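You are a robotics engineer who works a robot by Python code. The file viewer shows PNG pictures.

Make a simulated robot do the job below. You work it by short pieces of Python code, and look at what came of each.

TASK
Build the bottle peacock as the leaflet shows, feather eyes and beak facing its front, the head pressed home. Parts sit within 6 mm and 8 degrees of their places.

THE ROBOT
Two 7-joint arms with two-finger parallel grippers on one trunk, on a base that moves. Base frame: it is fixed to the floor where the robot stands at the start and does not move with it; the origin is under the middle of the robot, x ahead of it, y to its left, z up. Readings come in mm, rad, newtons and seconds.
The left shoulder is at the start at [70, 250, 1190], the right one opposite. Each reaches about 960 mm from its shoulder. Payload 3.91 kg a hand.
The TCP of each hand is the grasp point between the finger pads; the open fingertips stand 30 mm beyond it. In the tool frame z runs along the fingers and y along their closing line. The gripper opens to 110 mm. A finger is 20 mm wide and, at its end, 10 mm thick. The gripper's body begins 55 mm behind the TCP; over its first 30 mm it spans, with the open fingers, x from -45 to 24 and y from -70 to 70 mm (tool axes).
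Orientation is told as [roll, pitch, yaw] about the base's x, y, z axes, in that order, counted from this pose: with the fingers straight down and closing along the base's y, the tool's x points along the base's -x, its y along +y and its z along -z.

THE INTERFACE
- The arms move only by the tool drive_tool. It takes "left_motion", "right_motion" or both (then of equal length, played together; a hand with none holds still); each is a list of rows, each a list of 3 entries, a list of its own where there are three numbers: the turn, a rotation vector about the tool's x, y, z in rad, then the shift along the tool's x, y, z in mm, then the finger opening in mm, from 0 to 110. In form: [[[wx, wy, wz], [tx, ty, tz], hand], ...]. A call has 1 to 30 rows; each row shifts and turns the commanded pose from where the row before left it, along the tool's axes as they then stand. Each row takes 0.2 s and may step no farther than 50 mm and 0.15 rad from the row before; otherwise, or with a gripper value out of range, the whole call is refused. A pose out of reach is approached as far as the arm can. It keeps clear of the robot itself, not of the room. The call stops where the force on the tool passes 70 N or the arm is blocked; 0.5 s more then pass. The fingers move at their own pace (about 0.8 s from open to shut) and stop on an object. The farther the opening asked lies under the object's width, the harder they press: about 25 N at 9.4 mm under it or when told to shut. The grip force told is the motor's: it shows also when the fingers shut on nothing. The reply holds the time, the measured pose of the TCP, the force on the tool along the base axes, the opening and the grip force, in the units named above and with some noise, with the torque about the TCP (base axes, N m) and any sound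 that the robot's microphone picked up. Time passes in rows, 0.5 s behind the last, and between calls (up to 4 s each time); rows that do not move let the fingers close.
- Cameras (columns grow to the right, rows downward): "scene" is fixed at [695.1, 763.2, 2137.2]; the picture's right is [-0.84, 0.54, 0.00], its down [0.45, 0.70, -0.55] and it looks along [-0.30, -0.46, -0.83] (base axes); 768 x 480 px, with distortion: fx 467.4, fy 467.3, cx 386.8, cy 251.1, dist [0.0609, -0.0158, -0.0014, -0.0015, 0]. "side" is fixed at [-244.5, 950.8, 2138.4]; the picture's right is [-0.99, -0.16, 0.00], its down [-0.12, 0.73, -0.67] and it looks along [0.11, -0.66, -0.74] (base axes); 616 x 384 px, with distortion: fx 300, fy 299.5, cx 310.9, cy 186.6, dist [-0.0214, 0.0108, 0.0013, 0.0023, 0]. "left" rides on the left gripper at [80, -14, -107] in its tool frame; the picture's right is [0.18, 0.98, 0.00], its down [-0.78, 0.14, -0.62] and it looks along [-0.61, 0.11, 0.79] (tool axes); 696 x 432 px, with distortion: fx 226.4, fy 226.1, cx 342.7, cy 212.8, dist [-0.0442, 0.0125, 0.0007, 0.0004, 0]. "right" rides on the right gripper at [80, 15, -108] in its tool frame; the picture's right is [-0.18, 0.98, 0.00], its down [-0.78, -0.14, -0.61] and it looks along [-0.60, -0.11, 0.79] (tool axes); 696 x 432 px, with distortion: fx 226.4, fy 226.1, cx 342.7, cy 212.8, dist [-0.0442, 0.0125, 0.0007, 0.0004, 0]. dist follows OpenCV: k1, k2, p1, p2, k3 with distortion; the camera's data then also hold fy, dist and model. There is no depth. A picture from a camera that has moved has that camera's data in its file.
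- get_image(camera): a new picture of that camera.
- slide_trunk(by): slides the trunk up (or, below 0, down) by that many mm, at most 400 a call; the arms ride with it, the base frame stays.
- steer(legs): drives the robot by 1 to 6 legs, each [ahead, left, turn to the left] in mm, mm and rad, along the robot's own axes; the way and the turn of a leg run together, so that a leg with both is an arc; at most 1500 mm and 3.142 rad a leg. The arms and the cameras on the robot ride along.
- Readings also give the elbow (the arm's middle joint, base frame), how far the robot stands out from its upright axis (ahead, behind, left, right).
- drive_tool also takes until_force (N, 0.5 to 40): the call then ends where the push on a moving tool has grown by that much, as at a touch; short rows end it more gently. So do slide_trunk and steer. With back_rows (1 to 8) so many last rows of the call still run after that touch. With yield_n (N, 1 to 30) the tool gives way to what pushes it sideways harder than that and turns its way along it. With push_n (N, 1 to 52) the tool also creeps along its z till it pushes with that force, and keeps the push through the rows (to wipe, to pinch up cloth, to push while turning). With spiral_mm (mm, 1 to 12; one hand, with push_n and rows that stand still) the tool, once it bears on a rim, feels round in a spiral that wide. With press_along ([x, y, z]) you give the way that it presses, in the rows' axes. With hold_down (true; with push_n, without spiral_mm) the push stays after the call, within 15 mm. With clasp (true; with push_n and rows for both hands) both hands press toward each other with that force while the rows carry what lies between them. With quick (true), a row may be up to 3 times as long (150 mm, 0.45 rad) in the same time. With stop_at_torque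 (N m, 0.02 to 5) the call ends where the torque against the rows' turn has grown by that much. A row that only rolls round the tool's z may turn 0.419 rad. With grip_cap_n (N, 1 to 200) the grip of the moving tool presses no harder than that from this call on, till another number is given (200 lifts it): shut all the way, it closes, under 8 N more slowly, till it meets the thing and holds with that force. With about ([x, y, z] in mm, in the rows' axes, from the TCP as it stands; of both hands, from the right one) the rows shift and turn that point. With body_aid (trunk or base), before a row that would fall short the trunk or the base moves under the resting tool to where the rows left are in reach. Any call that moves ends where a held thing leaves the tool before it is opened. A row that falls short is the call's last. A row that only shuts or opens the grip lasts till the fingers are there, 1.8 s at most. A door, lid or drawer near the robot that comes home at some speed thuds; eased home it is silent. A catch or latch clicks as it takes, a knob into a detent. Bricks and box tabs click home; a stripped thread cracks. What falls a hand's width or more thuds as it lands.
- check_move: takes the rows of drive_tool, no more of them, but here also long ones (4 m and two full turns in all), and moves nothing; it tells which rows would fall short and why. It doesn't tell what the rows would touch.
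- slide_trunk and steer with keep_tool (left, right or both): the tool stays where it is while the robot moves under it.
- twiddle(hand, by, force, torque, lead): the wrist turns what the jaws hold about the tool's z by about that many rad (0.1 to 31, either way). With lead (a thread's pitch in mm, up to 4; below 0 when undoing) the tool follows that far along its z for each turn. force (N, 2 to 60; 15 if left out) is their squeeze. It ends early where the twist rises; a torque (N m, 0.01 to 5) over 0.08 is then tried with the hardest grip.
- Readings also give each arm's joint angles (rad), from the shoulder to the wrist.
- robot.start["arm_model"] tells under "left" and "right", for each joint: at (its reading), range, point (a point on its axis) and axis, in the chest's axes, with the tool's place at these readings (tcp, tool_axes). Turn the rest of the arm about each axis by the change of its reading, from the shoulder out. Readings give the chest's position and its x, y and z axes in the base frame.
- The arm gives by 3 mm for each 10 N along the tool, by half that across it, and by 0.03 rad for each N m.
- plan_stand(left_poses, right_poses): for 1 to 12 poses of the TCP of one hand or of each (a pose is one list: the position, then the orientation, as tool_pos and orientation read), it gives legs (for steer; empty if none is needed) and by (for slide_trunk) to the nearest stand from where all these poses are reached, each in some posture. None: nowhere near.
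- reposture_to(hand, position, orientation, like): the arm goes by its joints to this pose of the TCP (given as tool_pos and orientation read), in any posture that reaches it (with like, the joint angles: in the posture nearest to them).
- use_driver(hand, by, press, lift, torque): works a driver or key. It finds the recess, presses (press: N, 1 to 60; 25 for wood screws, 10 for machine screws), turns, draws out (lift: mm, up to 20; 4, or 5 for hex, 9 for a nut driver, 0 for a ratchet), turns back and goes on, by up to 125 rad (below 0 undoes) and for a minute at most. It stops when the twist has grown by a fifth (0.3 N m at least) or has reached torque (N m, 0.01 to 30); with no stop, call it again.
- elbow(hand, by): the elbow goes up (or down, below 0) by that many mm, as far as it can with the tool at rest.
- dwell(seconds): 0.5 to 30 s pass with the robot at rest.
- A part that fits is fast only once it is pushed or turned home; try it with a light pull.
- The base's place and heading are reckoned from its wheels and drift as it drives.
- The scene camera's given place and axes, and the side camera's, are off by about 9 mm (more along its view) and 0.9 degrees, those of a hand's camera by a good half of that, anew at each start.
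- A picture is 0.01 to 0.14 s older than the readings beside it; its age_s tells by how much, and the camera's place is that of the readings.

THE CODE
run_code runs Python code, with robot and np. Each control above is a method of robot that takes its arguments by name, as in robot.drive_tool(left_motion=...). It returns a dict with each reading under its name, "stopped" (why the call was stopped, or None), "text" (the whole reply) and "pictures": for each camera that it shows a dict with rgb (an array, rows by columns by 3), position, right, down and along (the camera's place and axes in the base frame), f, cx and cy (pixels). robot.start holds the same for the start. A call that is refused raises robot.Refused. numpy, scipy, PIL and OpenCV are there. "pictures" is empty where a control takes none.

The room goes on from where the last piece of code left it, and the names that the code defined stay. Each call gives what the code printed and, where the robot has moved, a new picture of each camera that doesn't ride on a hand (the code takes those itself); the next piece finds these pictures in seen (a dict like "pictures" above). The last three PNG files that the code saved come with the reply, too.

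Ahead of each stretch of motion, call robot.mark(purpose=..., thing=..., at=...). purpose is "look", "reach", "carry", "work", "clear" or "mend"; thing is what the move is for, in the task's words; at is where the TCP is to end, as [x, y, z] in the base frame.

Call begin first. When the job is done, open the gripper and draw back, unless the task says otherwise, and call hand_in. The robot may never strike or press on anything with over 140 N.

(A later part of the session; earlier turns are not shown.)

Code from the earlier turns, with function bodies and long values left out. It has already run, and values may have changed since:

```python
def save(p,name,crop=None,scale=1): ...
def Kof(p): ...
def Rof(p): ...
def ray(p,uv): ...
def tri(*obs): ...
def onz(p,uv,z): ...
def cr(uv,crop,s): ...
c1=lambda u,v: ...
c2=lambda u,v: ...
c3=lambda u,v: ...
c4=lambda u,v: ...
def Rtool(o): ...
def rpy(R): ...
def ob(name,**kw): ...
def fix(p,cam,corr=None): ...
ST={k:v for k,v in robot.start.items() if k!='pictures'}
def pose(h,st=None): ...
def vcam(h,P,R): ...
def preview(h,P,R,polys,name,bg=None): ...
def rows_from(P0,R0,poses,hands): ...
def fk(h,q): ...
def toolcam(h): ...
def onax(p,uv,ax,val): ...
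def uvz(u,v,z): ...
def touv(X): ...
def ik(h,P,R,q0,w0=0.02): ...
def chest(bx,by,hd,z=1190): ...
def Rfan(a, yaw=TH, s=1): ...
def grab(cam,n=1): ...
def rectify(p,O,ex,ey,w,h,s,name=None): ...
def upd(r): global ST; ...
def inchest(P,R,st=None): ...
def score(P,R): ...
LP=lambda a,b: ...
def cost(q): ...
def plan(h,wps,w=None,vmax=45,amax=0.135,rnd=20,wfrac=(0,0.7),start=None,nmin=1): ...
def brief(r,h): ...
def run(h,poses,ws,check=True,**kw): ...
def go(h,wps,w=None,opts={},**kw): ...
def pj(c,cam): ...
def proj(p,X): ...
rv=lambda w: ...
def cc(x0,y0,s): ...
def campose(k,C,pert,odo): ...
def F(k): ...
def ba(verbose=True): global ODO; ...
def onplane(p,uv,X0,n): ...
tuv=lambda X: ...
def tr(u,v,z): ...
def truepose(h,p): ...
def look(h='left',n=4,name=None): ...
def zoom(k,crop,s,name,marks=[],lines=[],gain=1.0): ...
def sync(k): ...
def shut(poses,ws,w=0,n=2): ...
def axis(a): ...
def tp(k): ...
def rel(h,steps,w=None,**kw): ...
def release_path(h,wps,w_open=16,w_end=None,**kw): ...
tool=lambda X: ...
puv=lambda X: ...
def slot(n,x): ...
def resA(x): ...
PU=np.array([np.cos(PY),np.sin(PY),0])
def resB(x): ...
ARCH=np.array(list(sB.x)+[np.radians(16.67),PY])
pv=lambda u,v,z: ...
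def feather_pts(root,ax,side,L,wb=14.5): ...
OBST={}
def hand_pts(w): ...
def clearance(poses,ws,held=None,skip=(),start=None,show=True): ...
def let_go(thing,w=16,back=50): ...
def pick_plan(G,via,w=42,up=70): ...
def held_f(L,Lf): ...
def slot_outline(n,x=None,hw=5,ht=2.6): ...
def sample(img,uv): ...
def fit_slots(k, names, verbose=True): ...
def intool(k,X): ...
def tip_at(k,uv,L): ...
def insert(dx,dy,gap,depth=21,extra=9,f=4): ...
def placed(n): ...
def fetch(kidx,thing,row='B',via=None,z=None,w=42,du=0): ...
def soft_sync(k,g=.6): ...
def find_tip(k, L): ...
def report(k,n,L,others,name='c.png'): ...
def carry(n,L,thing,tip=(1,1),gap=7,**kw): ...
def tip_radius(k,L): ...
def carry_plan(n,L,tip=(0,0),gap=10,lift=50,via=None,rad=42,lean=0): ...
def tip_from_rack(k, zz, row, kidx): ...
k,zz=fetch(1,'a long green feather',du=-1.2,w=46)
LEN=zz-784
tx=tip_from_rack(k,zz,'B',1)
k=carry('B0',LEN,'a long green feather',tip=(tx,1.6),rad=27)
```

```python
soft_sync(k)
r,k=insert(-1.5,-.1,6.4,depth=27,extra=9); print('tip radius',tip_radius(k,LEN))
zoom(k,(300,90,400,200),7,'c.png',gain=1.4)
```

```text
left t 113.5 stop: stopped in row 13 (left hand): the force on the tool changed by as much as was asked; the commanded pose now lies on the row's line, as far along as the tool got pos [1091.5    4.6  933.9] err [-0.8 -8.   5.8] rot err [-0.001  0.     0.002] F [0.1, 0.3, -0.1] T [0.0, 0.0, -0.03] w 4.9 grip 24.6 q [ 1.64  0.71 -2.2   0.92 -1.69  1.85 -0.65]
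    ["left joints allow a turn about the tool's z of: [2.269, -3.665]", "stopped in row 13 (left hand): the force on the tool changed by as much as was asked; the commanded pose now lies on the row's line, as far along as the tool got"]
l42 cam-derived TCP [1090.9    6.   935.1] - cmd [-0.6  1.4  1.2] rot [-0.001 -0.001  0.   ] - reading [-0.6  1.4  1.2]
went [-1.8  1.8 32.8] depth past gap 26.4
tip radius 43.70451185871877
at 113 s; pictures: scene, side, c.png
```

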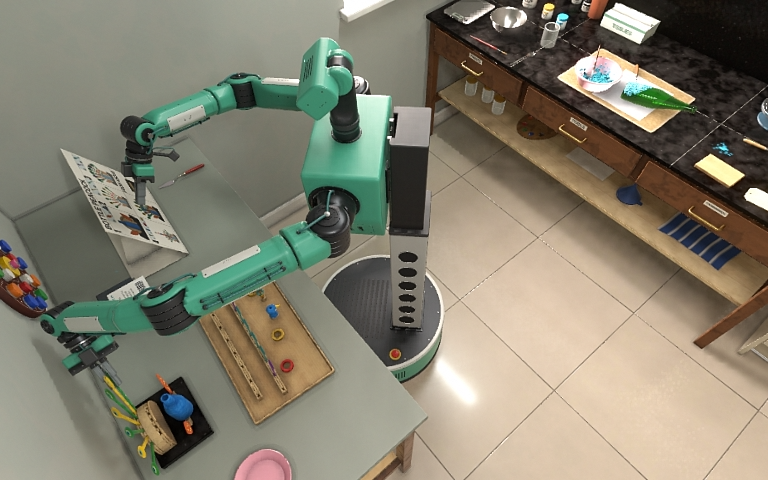

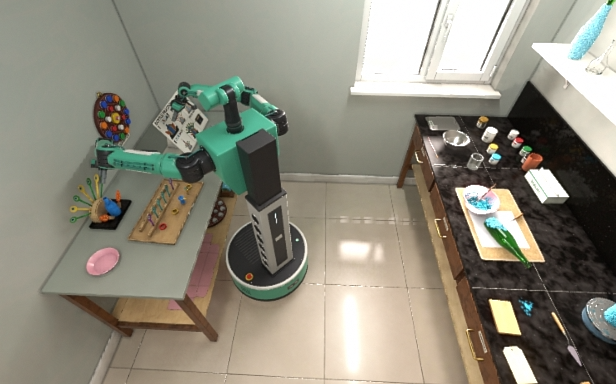

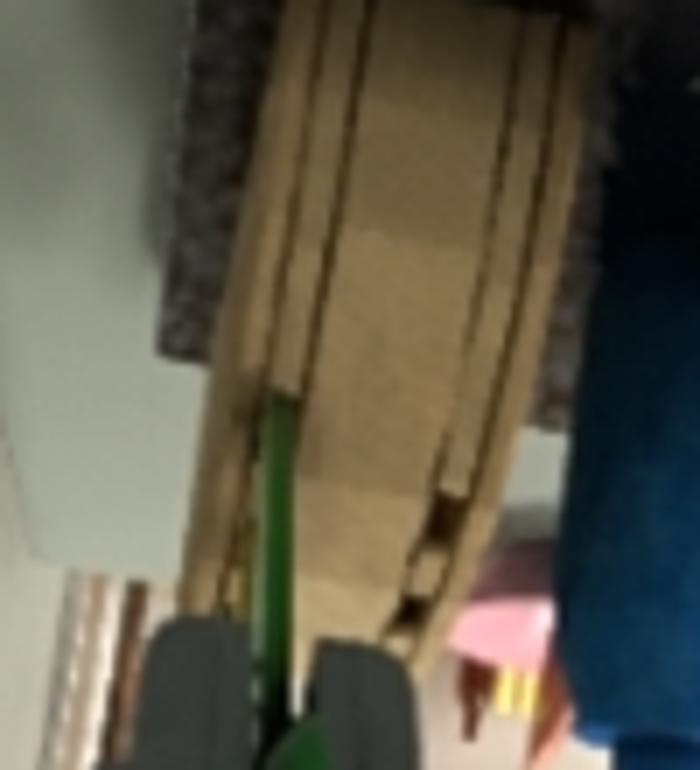

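```python
def hand_pts(w):
    g=lambda xs,ys,zs:np.array([[x,y,z] for x in xs for y in ys for z in zs])
    P=[g(np.linspace(-45,24,18),np.linspace(-56,56,28),[-53]),g(np.linspace(-45,24,8),np.linspace(-56,56,10),[-75,-100]),g([60,80,100],[-35,-14,10],[-90,-110,-130])]
    for s_ in(-1,1): P+=[g([-10,0,10],[s_*w/2,s_*(w/2+10)],np.arange(30,5,-5)),g([-10,0,10],[s_*w/2,s_*(w/2+15)],np.arange(8,-55,-6))]
    return np.vstack(P)
def placed(n):
    X,ang=slot(n,ARCH); OBST['p'+n]=feather_pts(X-axis(ang)*26.5,axis(ang),np.cross(PU,axis(ang)),161 if n[0]=='B' else 117)
for i in range(1,7): placed('B%d'%i)
r=let_go('a long green feather',w=18,back=57); placed('B0')
k=look(); soft_sync(k); zoom(k,(280,90,420,260),5,'a.png',gain=1.4)
k,zz=fetch(5,'a short teal feather',row='F',z=898,w=34,du=0); zoom(k,(0,0,696,432),2,'l.png',gain=1.3)
zoom(k,(300,100,380,220),8,'c.png',gain=1.6)
```

```text
left t 115.2 stop: None pos [1096.   -37.7  972.5] err [-1.8  0.4  1.6] rot err [-0.003  0.001  0.002] F [-1.1, 0.1, 0.9] T [0.01, -0.01, 0.02] w 17.9 grip 0.1 q [ 1.67  0.62 -2.17  0.82 -1.67  1.92 -0.7 ]
    ["left joints allow a turn about the tool's z of: [2.269, -3.665]"]
l43 cam-derived TCP [1096.8  -37.   971. ] - cmd [-1.   1.1  0.1] rot [-0.004  0.001  0.001] - reading [ 0.8  0.7 -1.5]
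clear {('hand', 'pB0'): (10.0, 0)}
left t 119.0 stop: None pos [736.8 130.2 898. ] err [-2.5 -0.9  0. ] rot err [ 0.006 -0.001 -0.003] F [0.9, 0.2, 0.3] T [-0.01, -0.1, 0.03] w 4.6 grip 24.8 q [ 1.92  1.97 -2.2   2.42 -1.9   1.47 -0.35]
    ["left joints allow a turn about the tool's z of: [2.618, -3.491]"]
l44 cam-derived TCP [737.2 130.4 899.1] - cmd [-2.1 -0.7  1.1] rot [ 0.006 -0.003 -0.   ] - reading [0.4 0.2 1.1]
grasp z 898.5585383522791
at 119 s; pictures: scene, side, a.png, l.png, c.png
```

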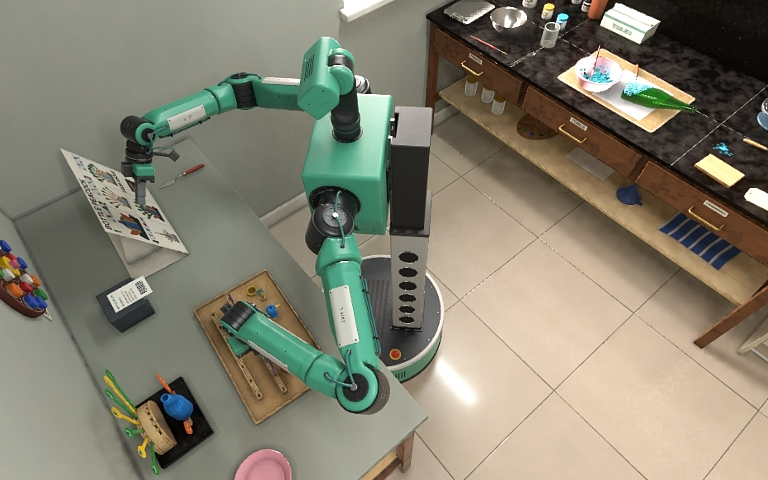

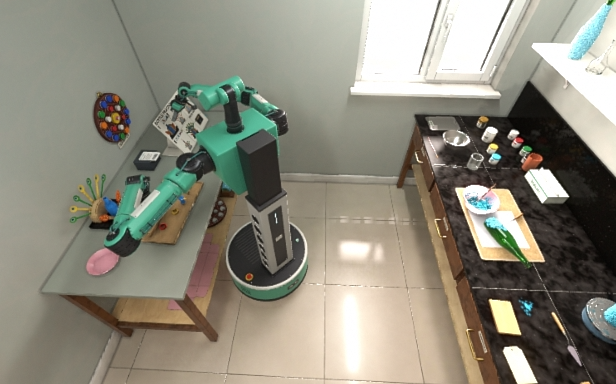

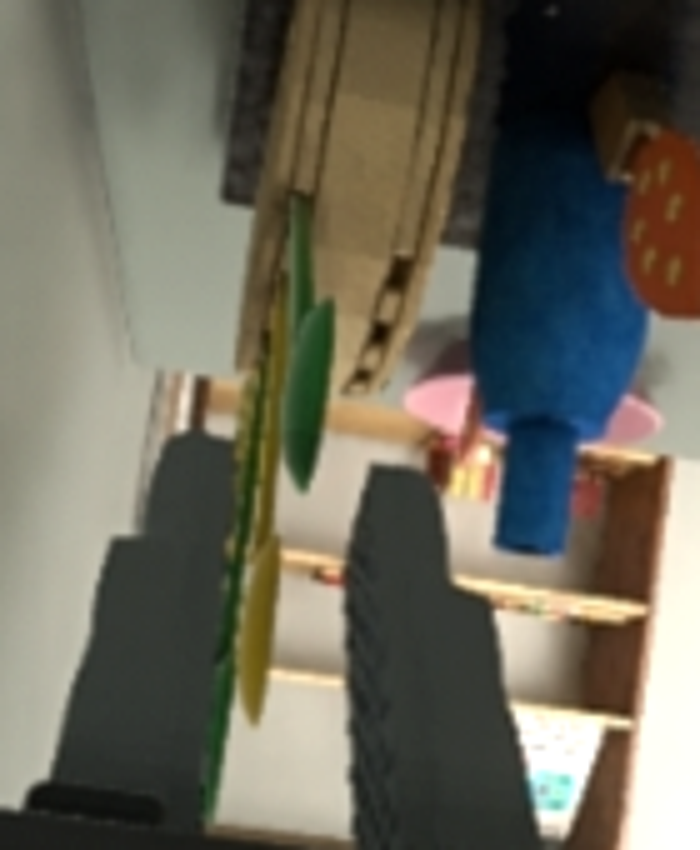

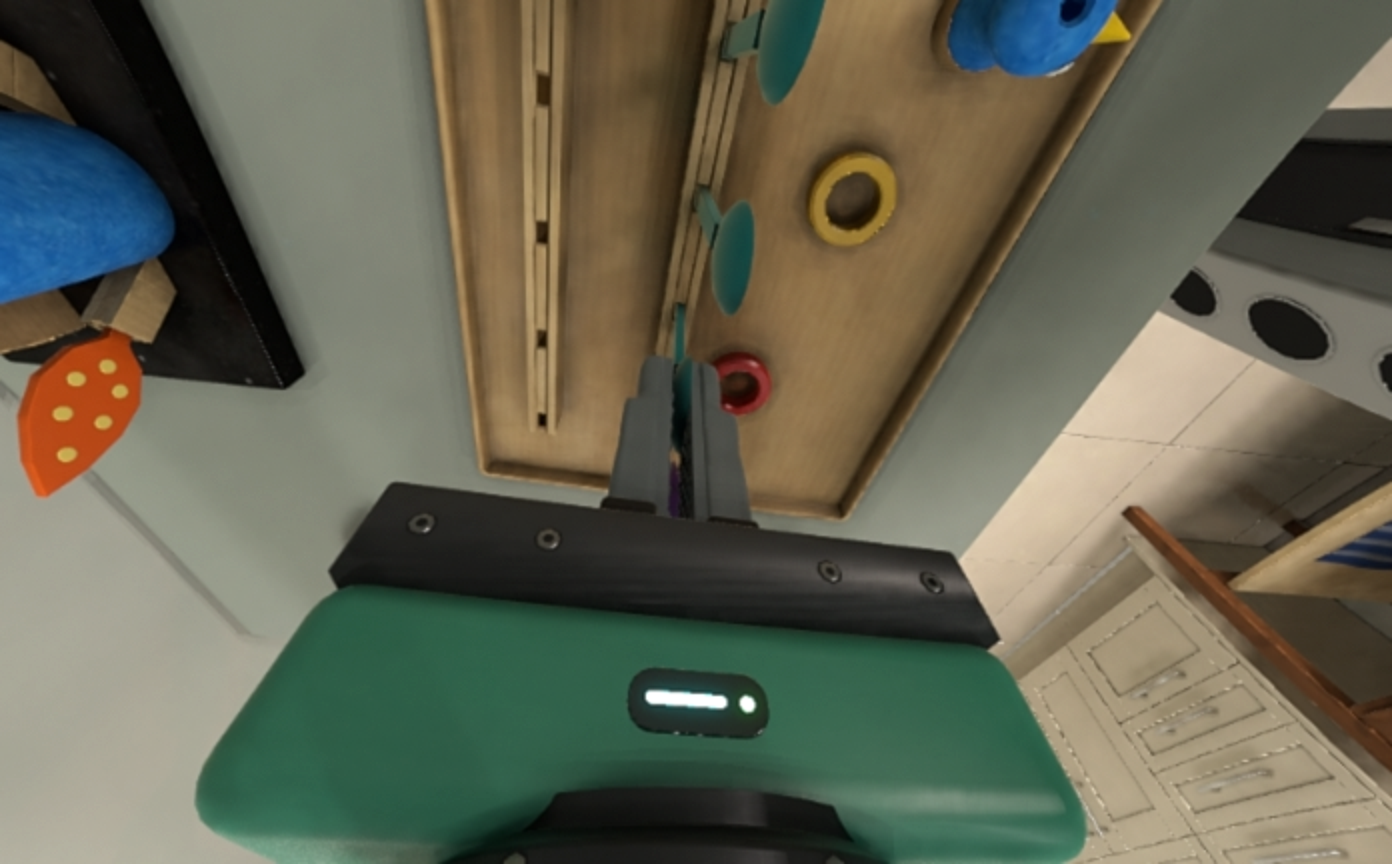

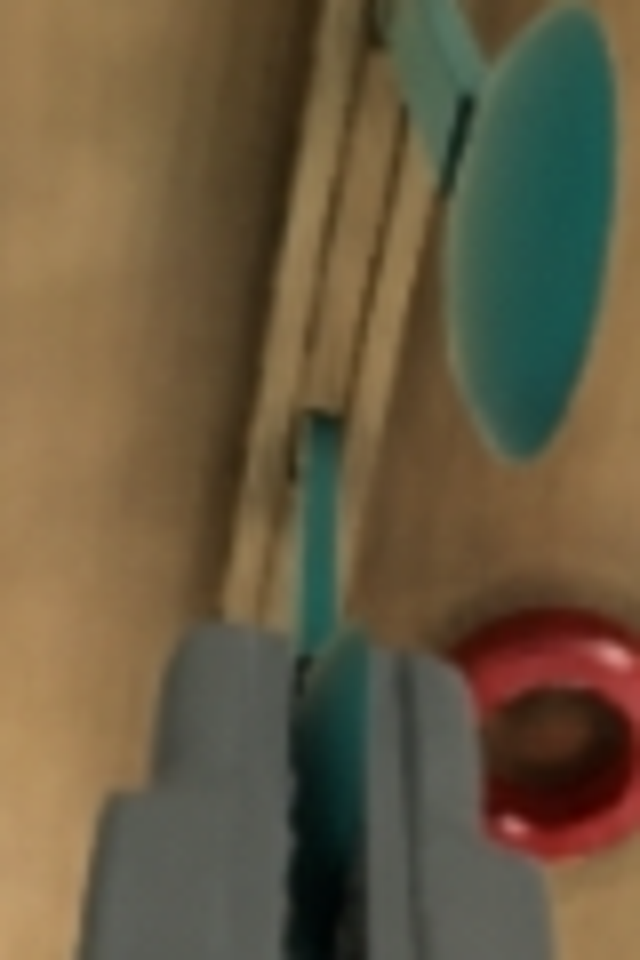

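```python
soft_sync(k); LEN=zz-784; tx=tip_from_rack(k,zz,'F',5); print('tx',tx)
k=carry('F5',LEN,'a short teal feather',tip=(tx,.8),rad=36)
dx,dy,gap=report(k,'F5',LEN,['F4','F3','F2'])
zoom(k,(230,60,450,290),4.5,'a.png',gain=1.3)
```

```text
tx -1.9999999999999893
clear {('hand', 'pB6'): (13.0, 11), ('hand', 'pB5'): (12.3, 11), ('held', 'arch'): (6.4, 11), ('held', 'racks'): (1.5, 0)}
left t 122.6 stop: None pos [1035.   267.9  962.9] err [-0.1  0.4  1.2] rot err [ 0.001 -0.001  0.003] F [0.0, -0.7, -0.3] T [-0.01, 0.04, -0.02] w 4.6 grip 25.2 q [ 2.22  1.78 -2.25  1.21 -0.96  1.34 -1.44]
    ["left joints allow a turn about the tool's z of: [1.571, -4.538]"]
l45 cam-derived TCP [1035.   268.5  964.3] - cmd [-0.1  1.   2.6] rot [ 0.    -0.003  0.005] - reading [0.  0.6 1.4]
{'F4': ([1.56, -0.19], np.float64(0.91)), 'F3': ([1.46, -0.39], np.float64(0.9)), 'F2': ([1.89, -0.75], np.float64(0.88))}
slot in tool [ -1.37   1.94 124.13] tip -0.6 1.69 114.55853835227913 => dx -0.77 dy 0.25 gap 9.6
at 123 s; pictures: scene, side, c.png, a.png
```

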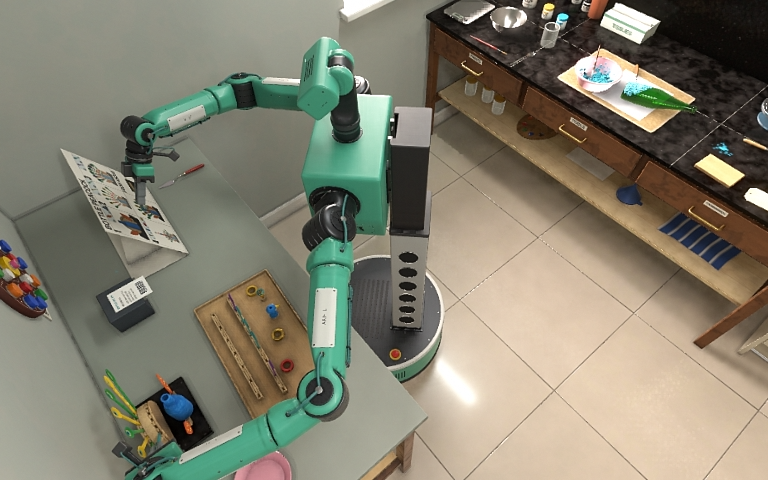

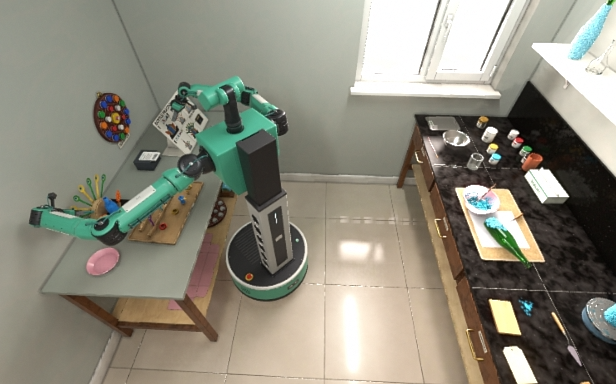

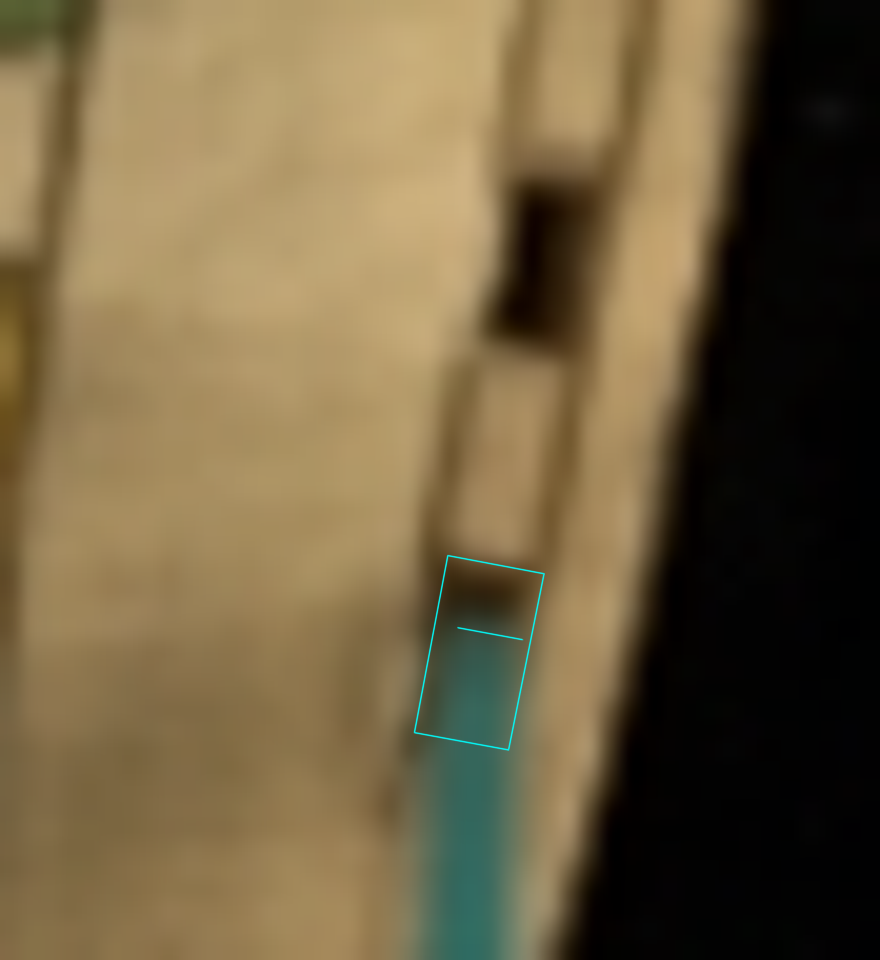

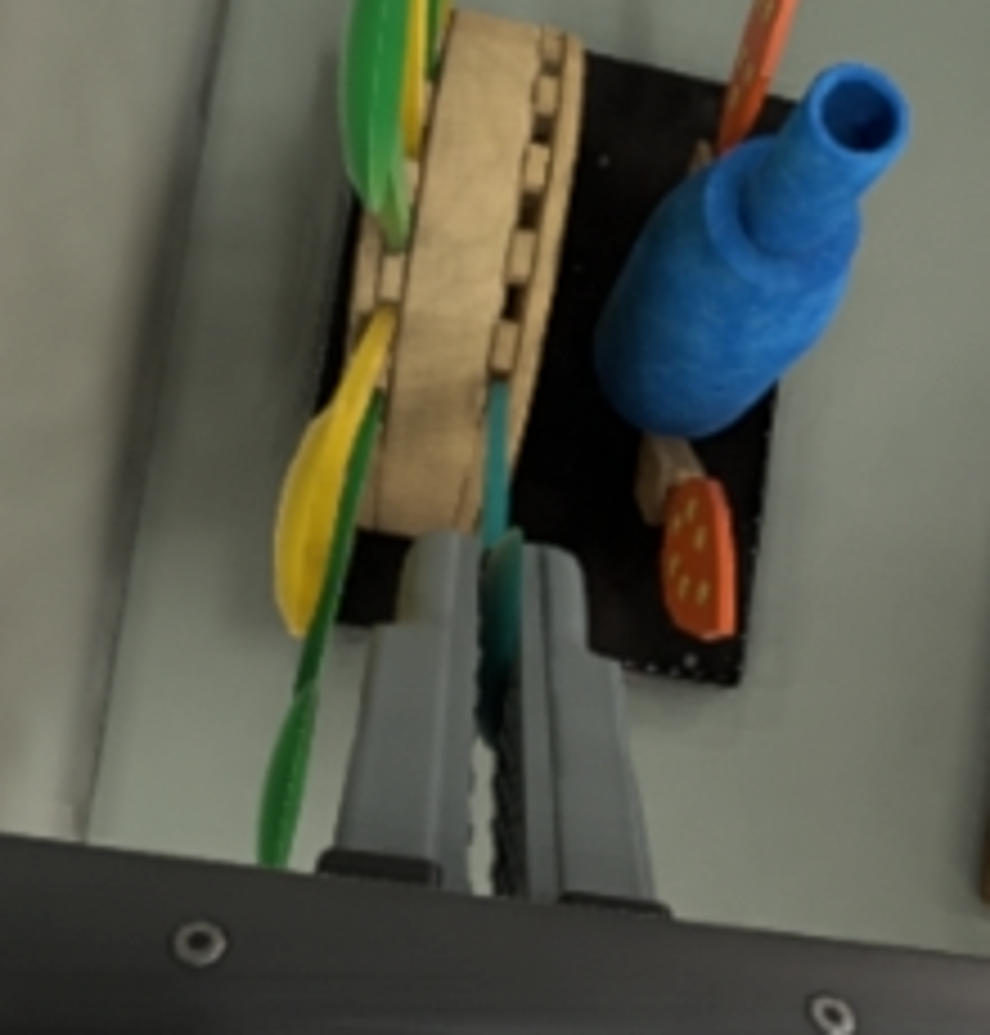

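```python
soft_sync(k)
r,k=insert(-1.0,.6,8.2,depth=27,extra=9); print('tip radius',tip_radius(k,LEN))
zoom(k,(250,70,430,280),4.5,'c.png',gain=1.4)
```

```text
left t 125.5 stop: stopped in row 12 (left hand): the force on the tool changed by as much as was asked; the commanded pose now lies on the row's line, as far along as the tool got pos [1037.4  244.4  935.5] err [-0.2  5.   6.3] rot err [ 0.    -0.001 -0.   ] F [-0.2, 0.7, 0.6] T [-0.03, 0.01, -0.03] w 4.6 grip 24.7 q [ 1.94  1.72 -2.17  1.23 -0.79  1.19 -1.51]
    ["left joints allow a turn about the tool's z of: [1.571, -4.538]", "stopped in row 12 (left hand): the force on the tool changed by as much as was asked; the commanded pose now lies on the row's line, as far along as the tool got"]
l46 cam-derived TCP [1037.9  244.7  935.6] - cmd [0.5 0.3 0.1] rot [-0.     0.     0.001] - reading [0.5 0.3 0.1]
went [-0.6 -0.  36. ] depth past gap 27.8
tip radius 42.240333716824324
at 126 s; pictures: scene, side, c.png
```

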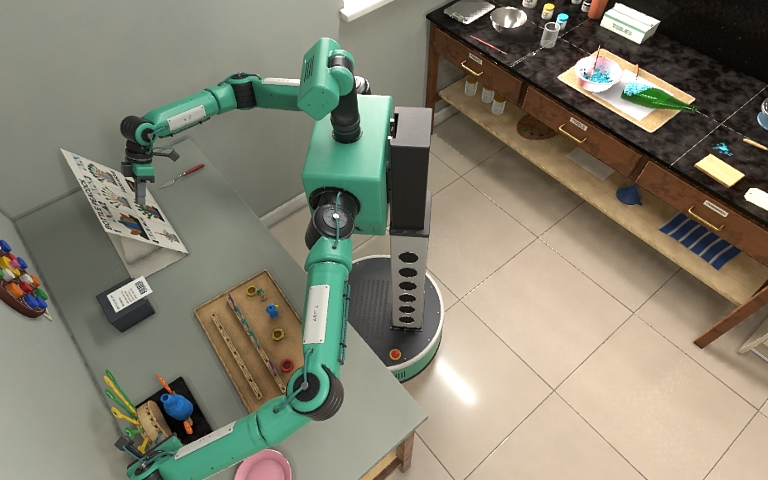

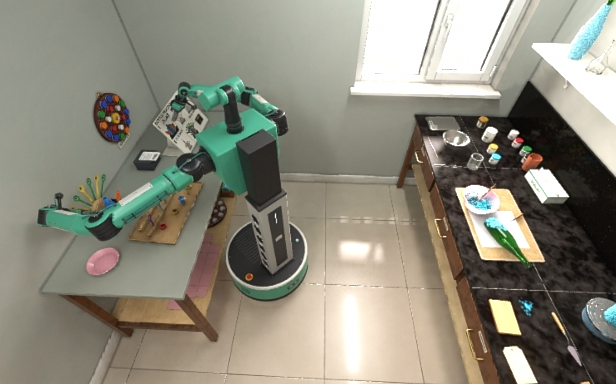

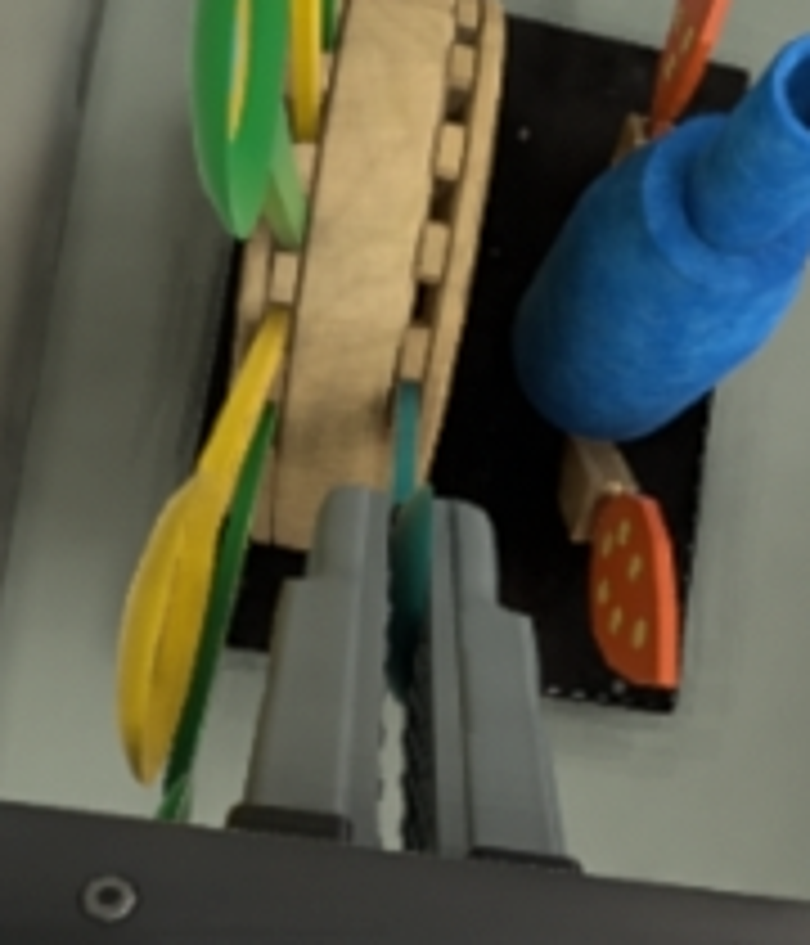

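```python
def next_short(prev,prevthing,kidx,n,thing,others,du=.8,**kw):
    global k,zz,LEN,dx,dy,gap
    r=let_go(prevthing,w=13,back=44); placed(prev)
    k=look(); soft_sync(k); zoom(k,(250,70,430,280),4,'a.png',gain=1.4)
    k,zz=fetch(kidx,thing,row='F',z=898.5,w=34,du=du); zoom(k,(0,0,696,432),1.5,'l.png',gain=1.3)
    assert 4<ST['left_width']<6.5
    soft_sync(k); LEN=zz-784; tx=tip_from_rack(k,zz,'F',kidx)+.8; print('tx',tx)
    k=carry(n,LEN,thing,tip=(tx,1.0),rad=36,gap=6,**kw)
    dx,dy,gap=report(k,n,LEN,others)
next_short('F5','a short teal feather',6,'F4','a short purple feather',['F3','F2','F1'],du=1.2)
```

```text
left t 127.0 stop: None pos [1034.3  272.8  968.5] err [ 0.5 -1.1  0.3] rot err [0.    0.001 0.   ] F [0.6, -0.1, 0.3] T [0.01, 0.04, -0.04] w 12.4 grip 0.1 q [ 1.94  1.75 -2.05  1.2  -0.86  1.31 -1.48]
    ["left joints allow a turn about the tool's z of: [1.571, -4.538]"]
l47 cam-derived TCP [1034.   273.7  969.7] - cmd [ 0.2 -0.2  1.5] rot [ 0.001 -0.001  0.003] - reading [-0.3  0.9  1.2]
clear {('hand', 'pB6'): (10.9, 0), ('hand', 'pB5'): (9.2, 0), ('hand', 'pF5'): (12.4, 0)}
left t 131.1 stop: None pos [737.5 184.7 898.8] err [-0.4  1.5  0.3] rot err [ 0.001  0.005 -0.005] F [-1.5, 0.3, 1.3] T [-0.05, 0.22, 0.02] w 4.4 grip 25.0 q [ 1.55  2.07 -1.92  2.38 -1.83  1.32 -0.52]
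    ["left joints allow a turn about the tool's z of: [2.443, -3.665]"]
l48 cam-derived TCP [736.4 186.3 900.4] - cmd [-1.5  3.1  1.9] rot [-0.001  0.009 -0.003] - reading [-1.1  1.6  1.6]
grasp z 899.6070196543234
tx 1.0000000000000118
clear {('hand', 'pB5'): (12.2, 11), ('hand', 'pB4'): (12.5, 11), ('held', 'arch'): (5.4, 11), ('held', 'racks'): (2.0, 0), ('held', 'pF5'): (20.9, 11)}
left t 134.0 stop: None pos [1041.   223.4  990.1] err [ 1.  -0.3 -0.5] rot err [ 0.003 -0.007  0.003] F [-0.4, -0.6, 1.2] T [0.05, 0.01, -0.02] w 4.4 grip 24.9 q [ 1.62  1.68 -1.67  1.36 -1.17  1.32 -1.17]
    ["left joints allow a turn about the tool's z of: [1.745, -4.189]"]
l49 cam-derived TCP [1041.1  224.7  990.5] - cmd [ 1.1  1.  -0. ] rot [ 0.001 -0.006  0.004] - reading [0.1 1.3 0.4]
{'F3': ([1.12, 0.25], np.float64(0.89)), 'F2': ([1.31, -0.27], np.float64(0.88)), 'F1': ([1.32, -0.13], np.float64(0.85))}
slot in tool [  3.15   3.07 121.93] tip 0.6 1.75 115.60701965432338 => dx 2.55 dy 1.32 gap 6.3
at 134 s; pictures: scene, side, a.png, l.png, c.png
```

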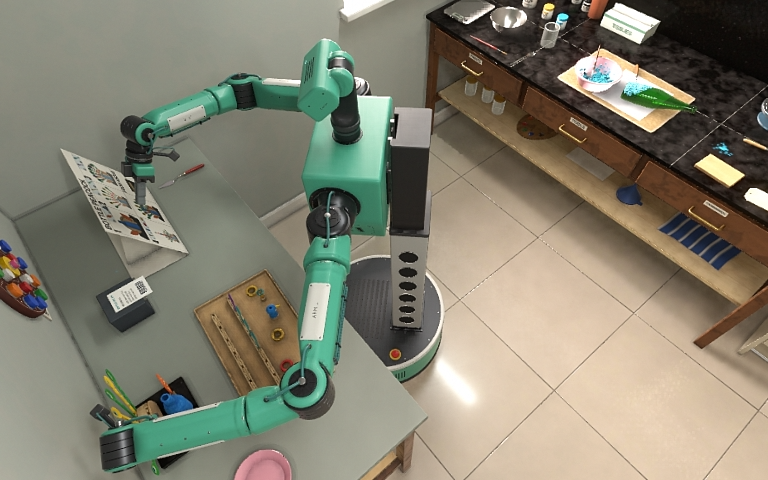

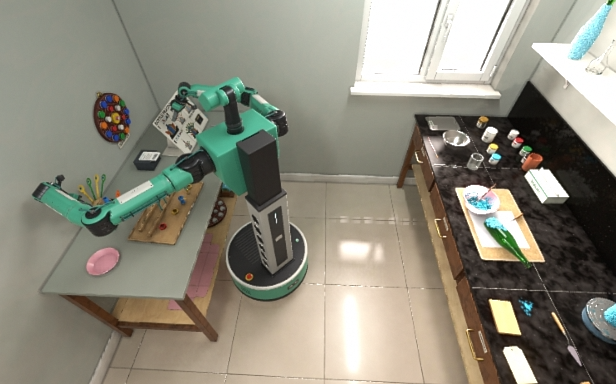

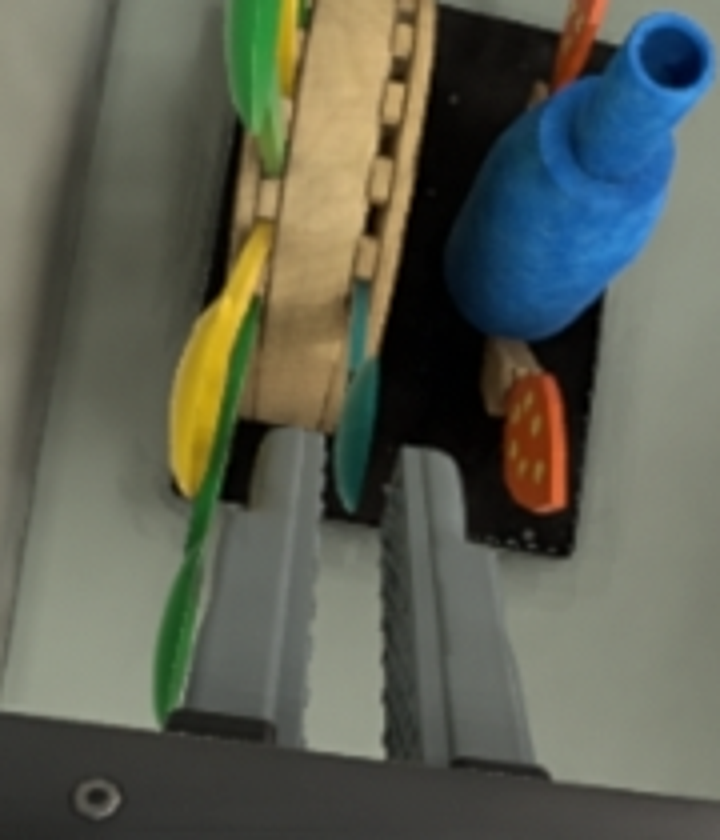

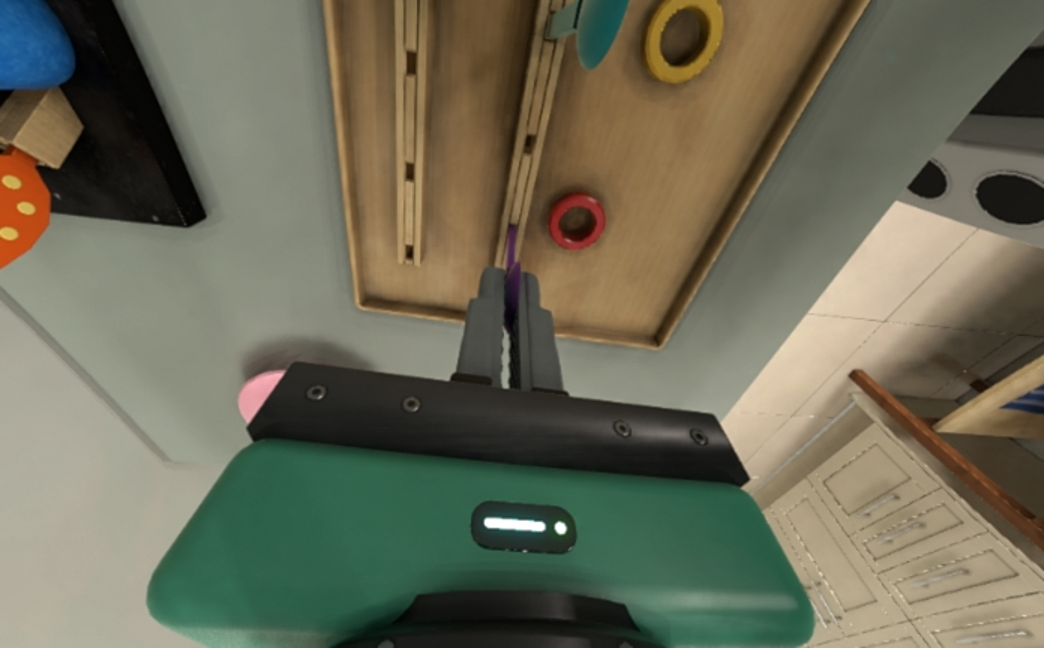

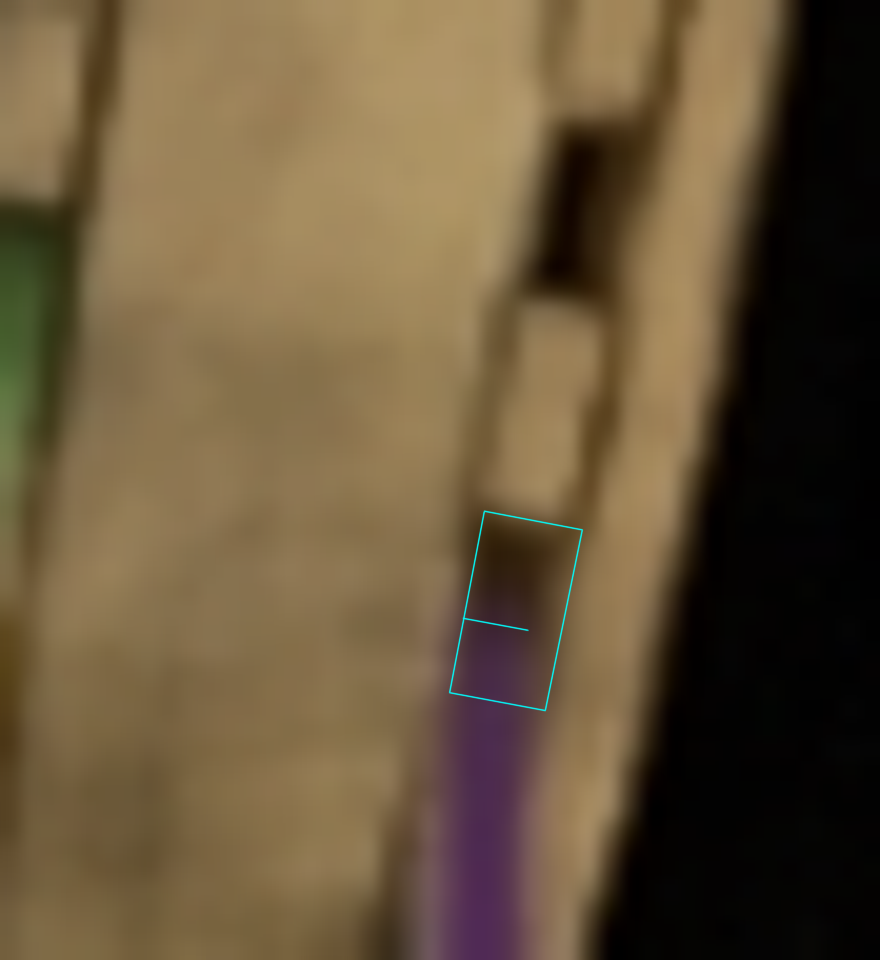

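```python
soft_sync(k)
r,k=insert(1.3,1.1,6.3,depth=27,extra=9); print('tip radius',tip_radius(k,LEN))
zoom(k,(250,70,430,280),4.5,'c.png',gain=1.4)
```

```text
left t 137.1 stop: stopped in row 13 (left hand): the force on the tool changed by as much as was asked; the commanded pose now lies on the row's line, as far along as the tool got pos [1041.3  209.9  961. ] err [-0.4  5.   8.4] rot err [ 0.002 -0.005  0.002] F [0.1, 0.6, 1.2] T [0.06, -0.01, 0.03] w 4.4 grip 24.6 q [ 1.57  1.66 -1.71  1.38 -1.15  1.24 -1.17]
    ["left joints allow a turn about the tool's z of: [1.745, -4.189]", "stopped in row 13 (left hand): the force on the tool changed by as much as was asked; the commanded pose now lies on the row's line, as far along as the tool got"]
l50 cam-derived TCP [1041.1  210.1  961.3] - cmd [-0.2  0.2  0.3] rot [-0.001  0.001 -0.   ] - reading [-0.2  0.2  0.3]
went [ 0.3  1.  32.4] depth past gap 26.1
tip radius 43.57652515485002
at 137 s; pictures: scene, side, c.png
```

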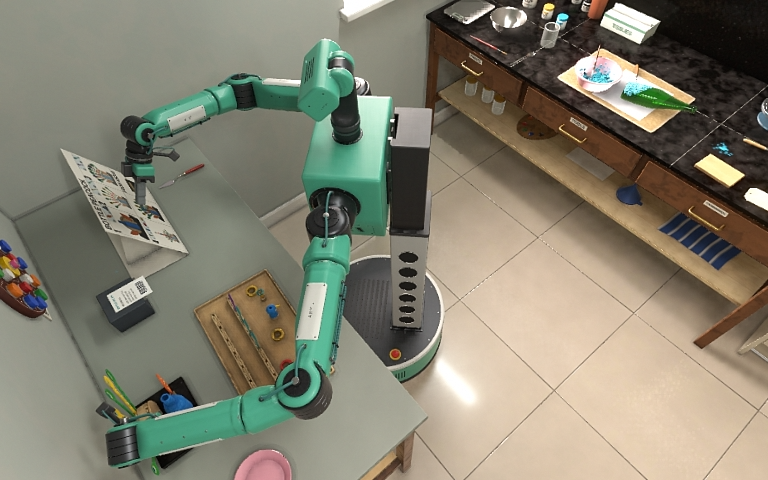

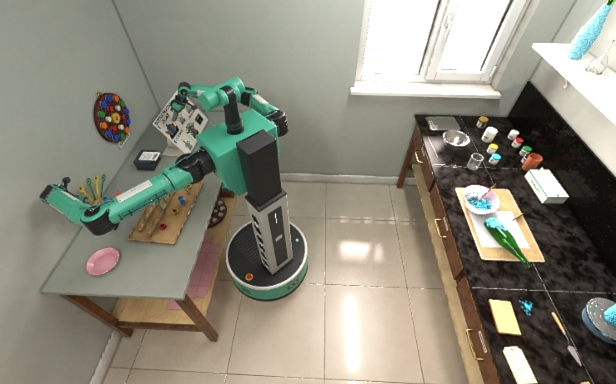

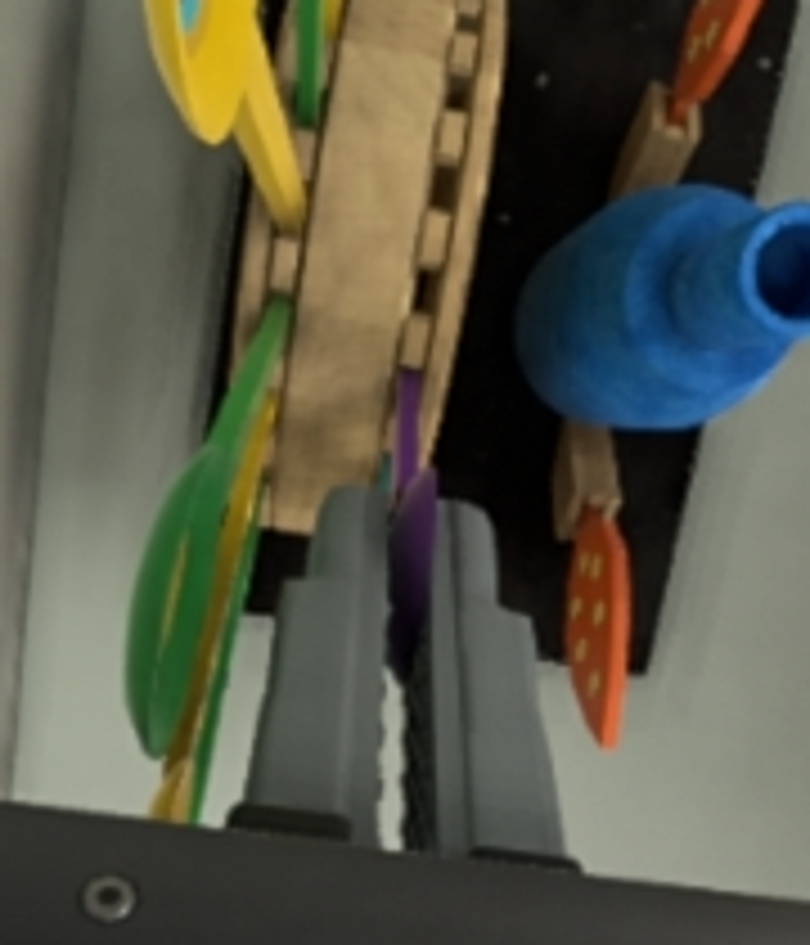

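```python
next_short('F4','a short purple feather',4,'F3','a short teal feather',['F2','F1','F0'],du=0,lean=.008)
```

```text
left t 138.5 stop: None pos [1038.6  227.  1000.7] err [-0.5 -0.5 -0.8] rot err [ 0.002 -0.005  0.004] F [0.3, -0.2, 0.2] T [-0.03, 0.01, 0.0] w 12.5 grip 0.0 q [ 1.6   1.68 -1.63  1.37 -1.18  1.35 -1.16]
    ["left joints allow a turn about the tool's z of: [1.745, -4.189]"]
l51 cam-derived TCP [1039.4  227.2 1002.1] - cmd [ 0.3 -0.3  0.6] rot [ 0.    -0.004  0.003] - reading [0.8 0.2 1.4]
clear {('hand', 'pB5'): (10.8, 0), ('hand', 'pB4'): (10.4, 0), ('hand', 'pF4'): (14.3, 0)}
left t 142.0 stop: None pos [741.3  80.2 897.7] err [-0.7  1.2 -0.8] rot err [-0.004 -0.001 -0.   ] F [0.1, -0.9, -1.5] T [0.01, 0.0, 0.02] w 4.8 grip 24.7 q [ 1.32  1.74 -1.7   2.42 -1.84  1.29 -0.13]
    ["left joints allow a turn about the tool's z of: [2.793, -3.142]"]
l52 cam-derived TCP [740.8  81.3 898.4] - cmd [-1.2  2.2 -0.1] rot [-0.002 -0.002 -0.001] - reading [-0.5  1.1  0.7]
grasp z 898.0391566466769
tx -1.1999999999999893
clear {('hand', 'pB4'): (11.7, 11), ('hand', 'pB3'): (11.3, 11), ('held', 'bottle'): (17.8, 9), ('held', 'arch'): (5.5, 11), ('held', 'racks'): (1.7, 0)}
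left t 144.9 stop: None pos [1049.5  170.2 1005. ] err [ 2.6  1.6 -0.5] rot err [-0.002 -0.    -0.002] F [0.2, -0.4, 0.0] T [0.04, -0.06, 0.05] w 4.8 grip 25.2 q [ 1.42  1.53 -1.38  1.42 -1.46  1.51 -0.91]
    ["left joints allow a turn about the tool's z of: [2.094, -3.84]"]
l53 cam-derived TCP [1047.5  171.2 1004.2] - cmd [ 0.6  2.6 -1.3] rot [-0.001 -0.002 -0.004] - reading [-2.   1.  -0.8]
{'F2': ([-0.96, -1.15], np.float64(0.88)), 'F1': ([-1.25, -1.32], np.float64(0.84)), 'F0': ([-1.52, -1.75], np.float64(0.87))}
slot in tool [  0.09   3.38 119.1 ] tip -0.8 1.25 114.03915664667693 => dx 0.89 dy 2.13 gap 5.1
at 145 s; pictures: scene, side, a.png, l.png, c.png
```

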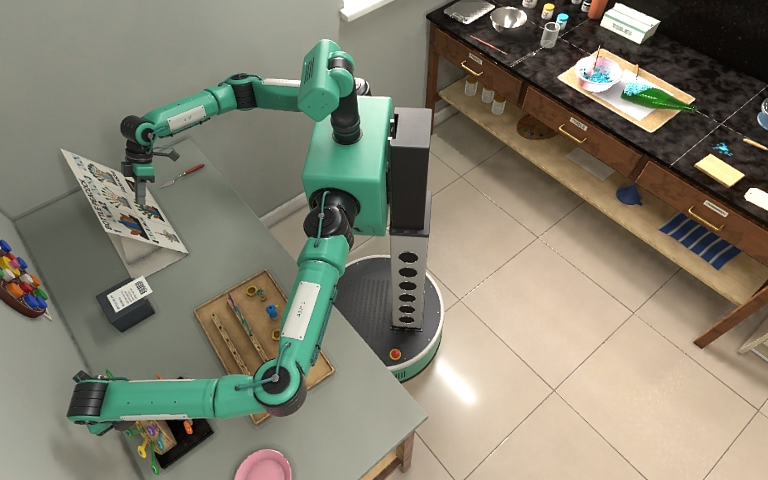

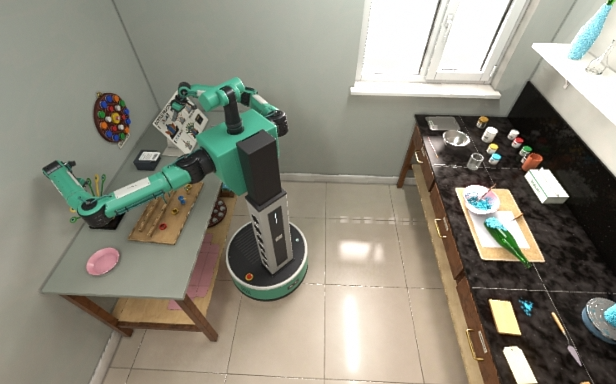

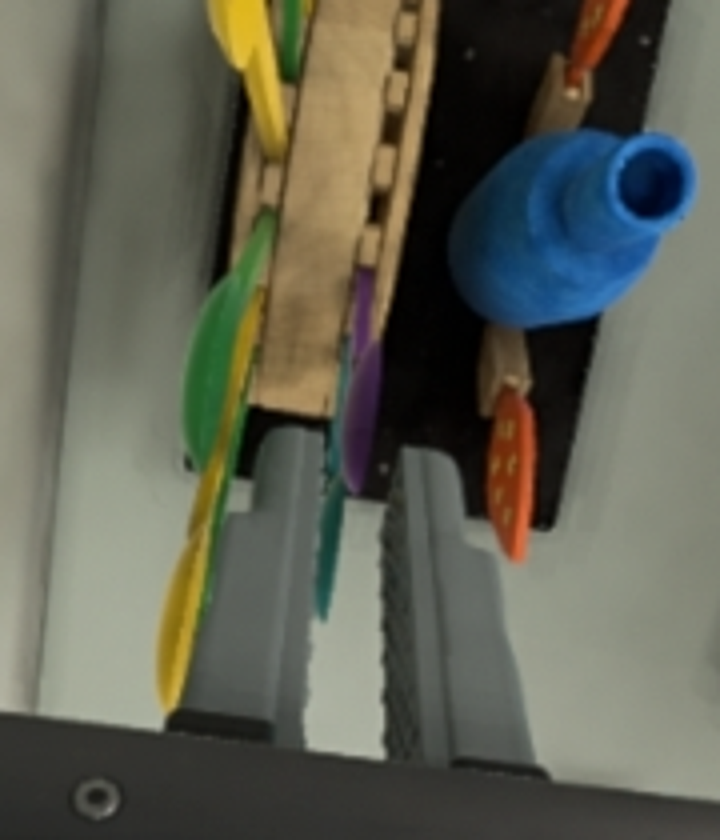

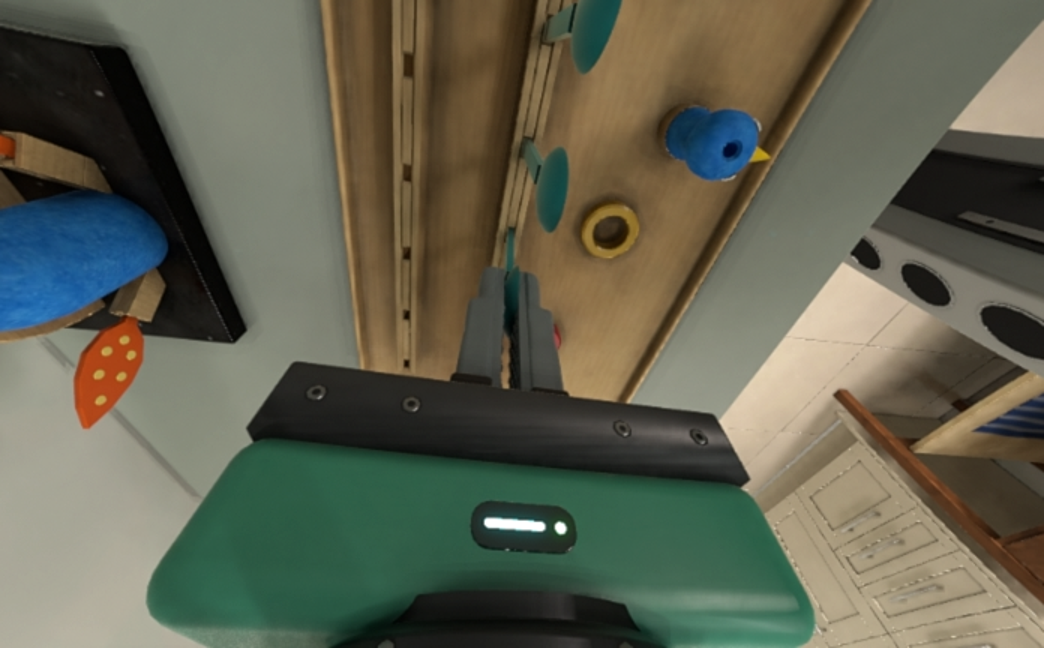

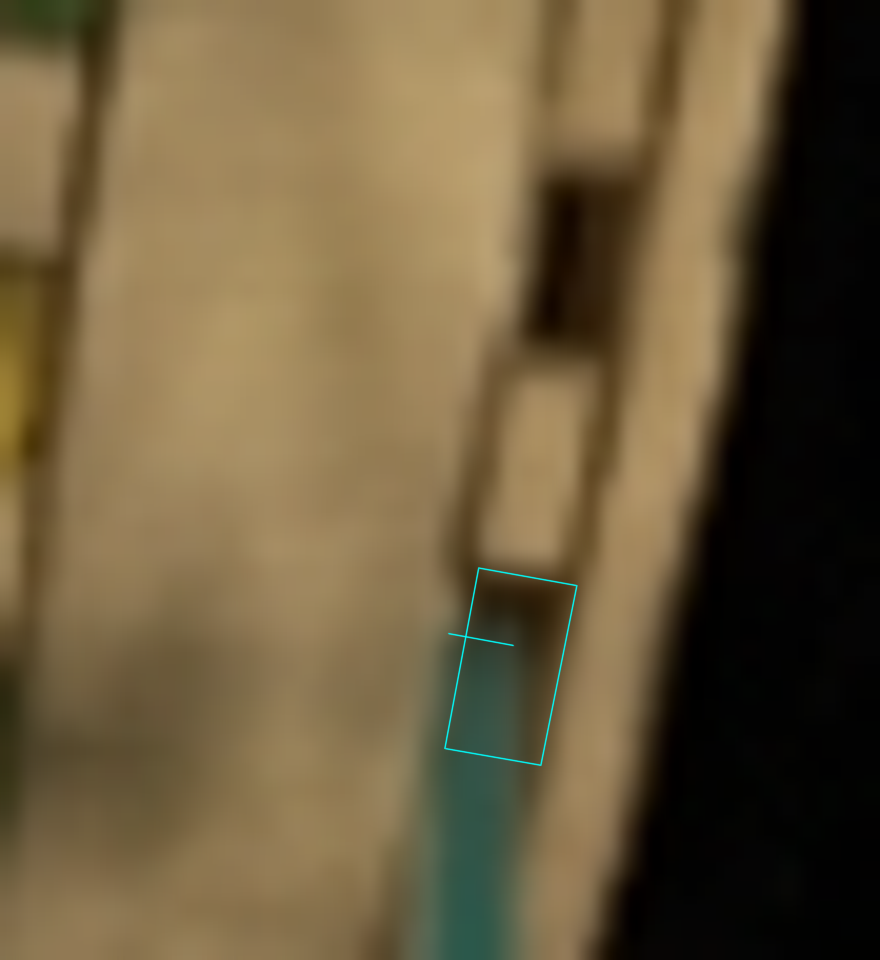

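```python
soft_sync(k)
r,k=insert(0.1,1.6,5.2,depth=27,extra=9); print('tip radius',tip_radius(k,LEN))
zoom(k,(250,70,430,280),4.5,'c.png',gain=1.4)
```

```text
left t 147.9 stop: stopped in row 13 (left hand): the force on the tool changed by as much as was asked; the commanded pose now lies on the row's line, as far along as the tool got pos [1046.8  162.2  973.1] err [ 0.2 -1.4  8.9] rot err [ 0.006 -0.004 -0.001] F [0.6, -0.5, -0.6] T [0.05, -0.02, 0.0] w 4.8 grip 25.7 q [ 1.36  1.52 -1.41  1.44 -1.47  1.44 -0.9 ]
    ["left joints allow a turn about the tool's z of: [2.094, -3.84]", "stopped in row 13 (left hand): the force on the tool changed by as much as was asked; the commanded pose now lies on the row's line, as far along as the tool got"]
l54 cam-derived TCP [1047.1  163.4  973.5] - cmd [0.3 1.2 0.4] rot [ 0.    -0.002 -0.001] - reading [0.3 1.2 0.4]
went [ 2.3  1.4 32.3] depth past gap 27.1
tip radius 43.40325477724251
at 148 s; pictures: scene, side, c.png
```

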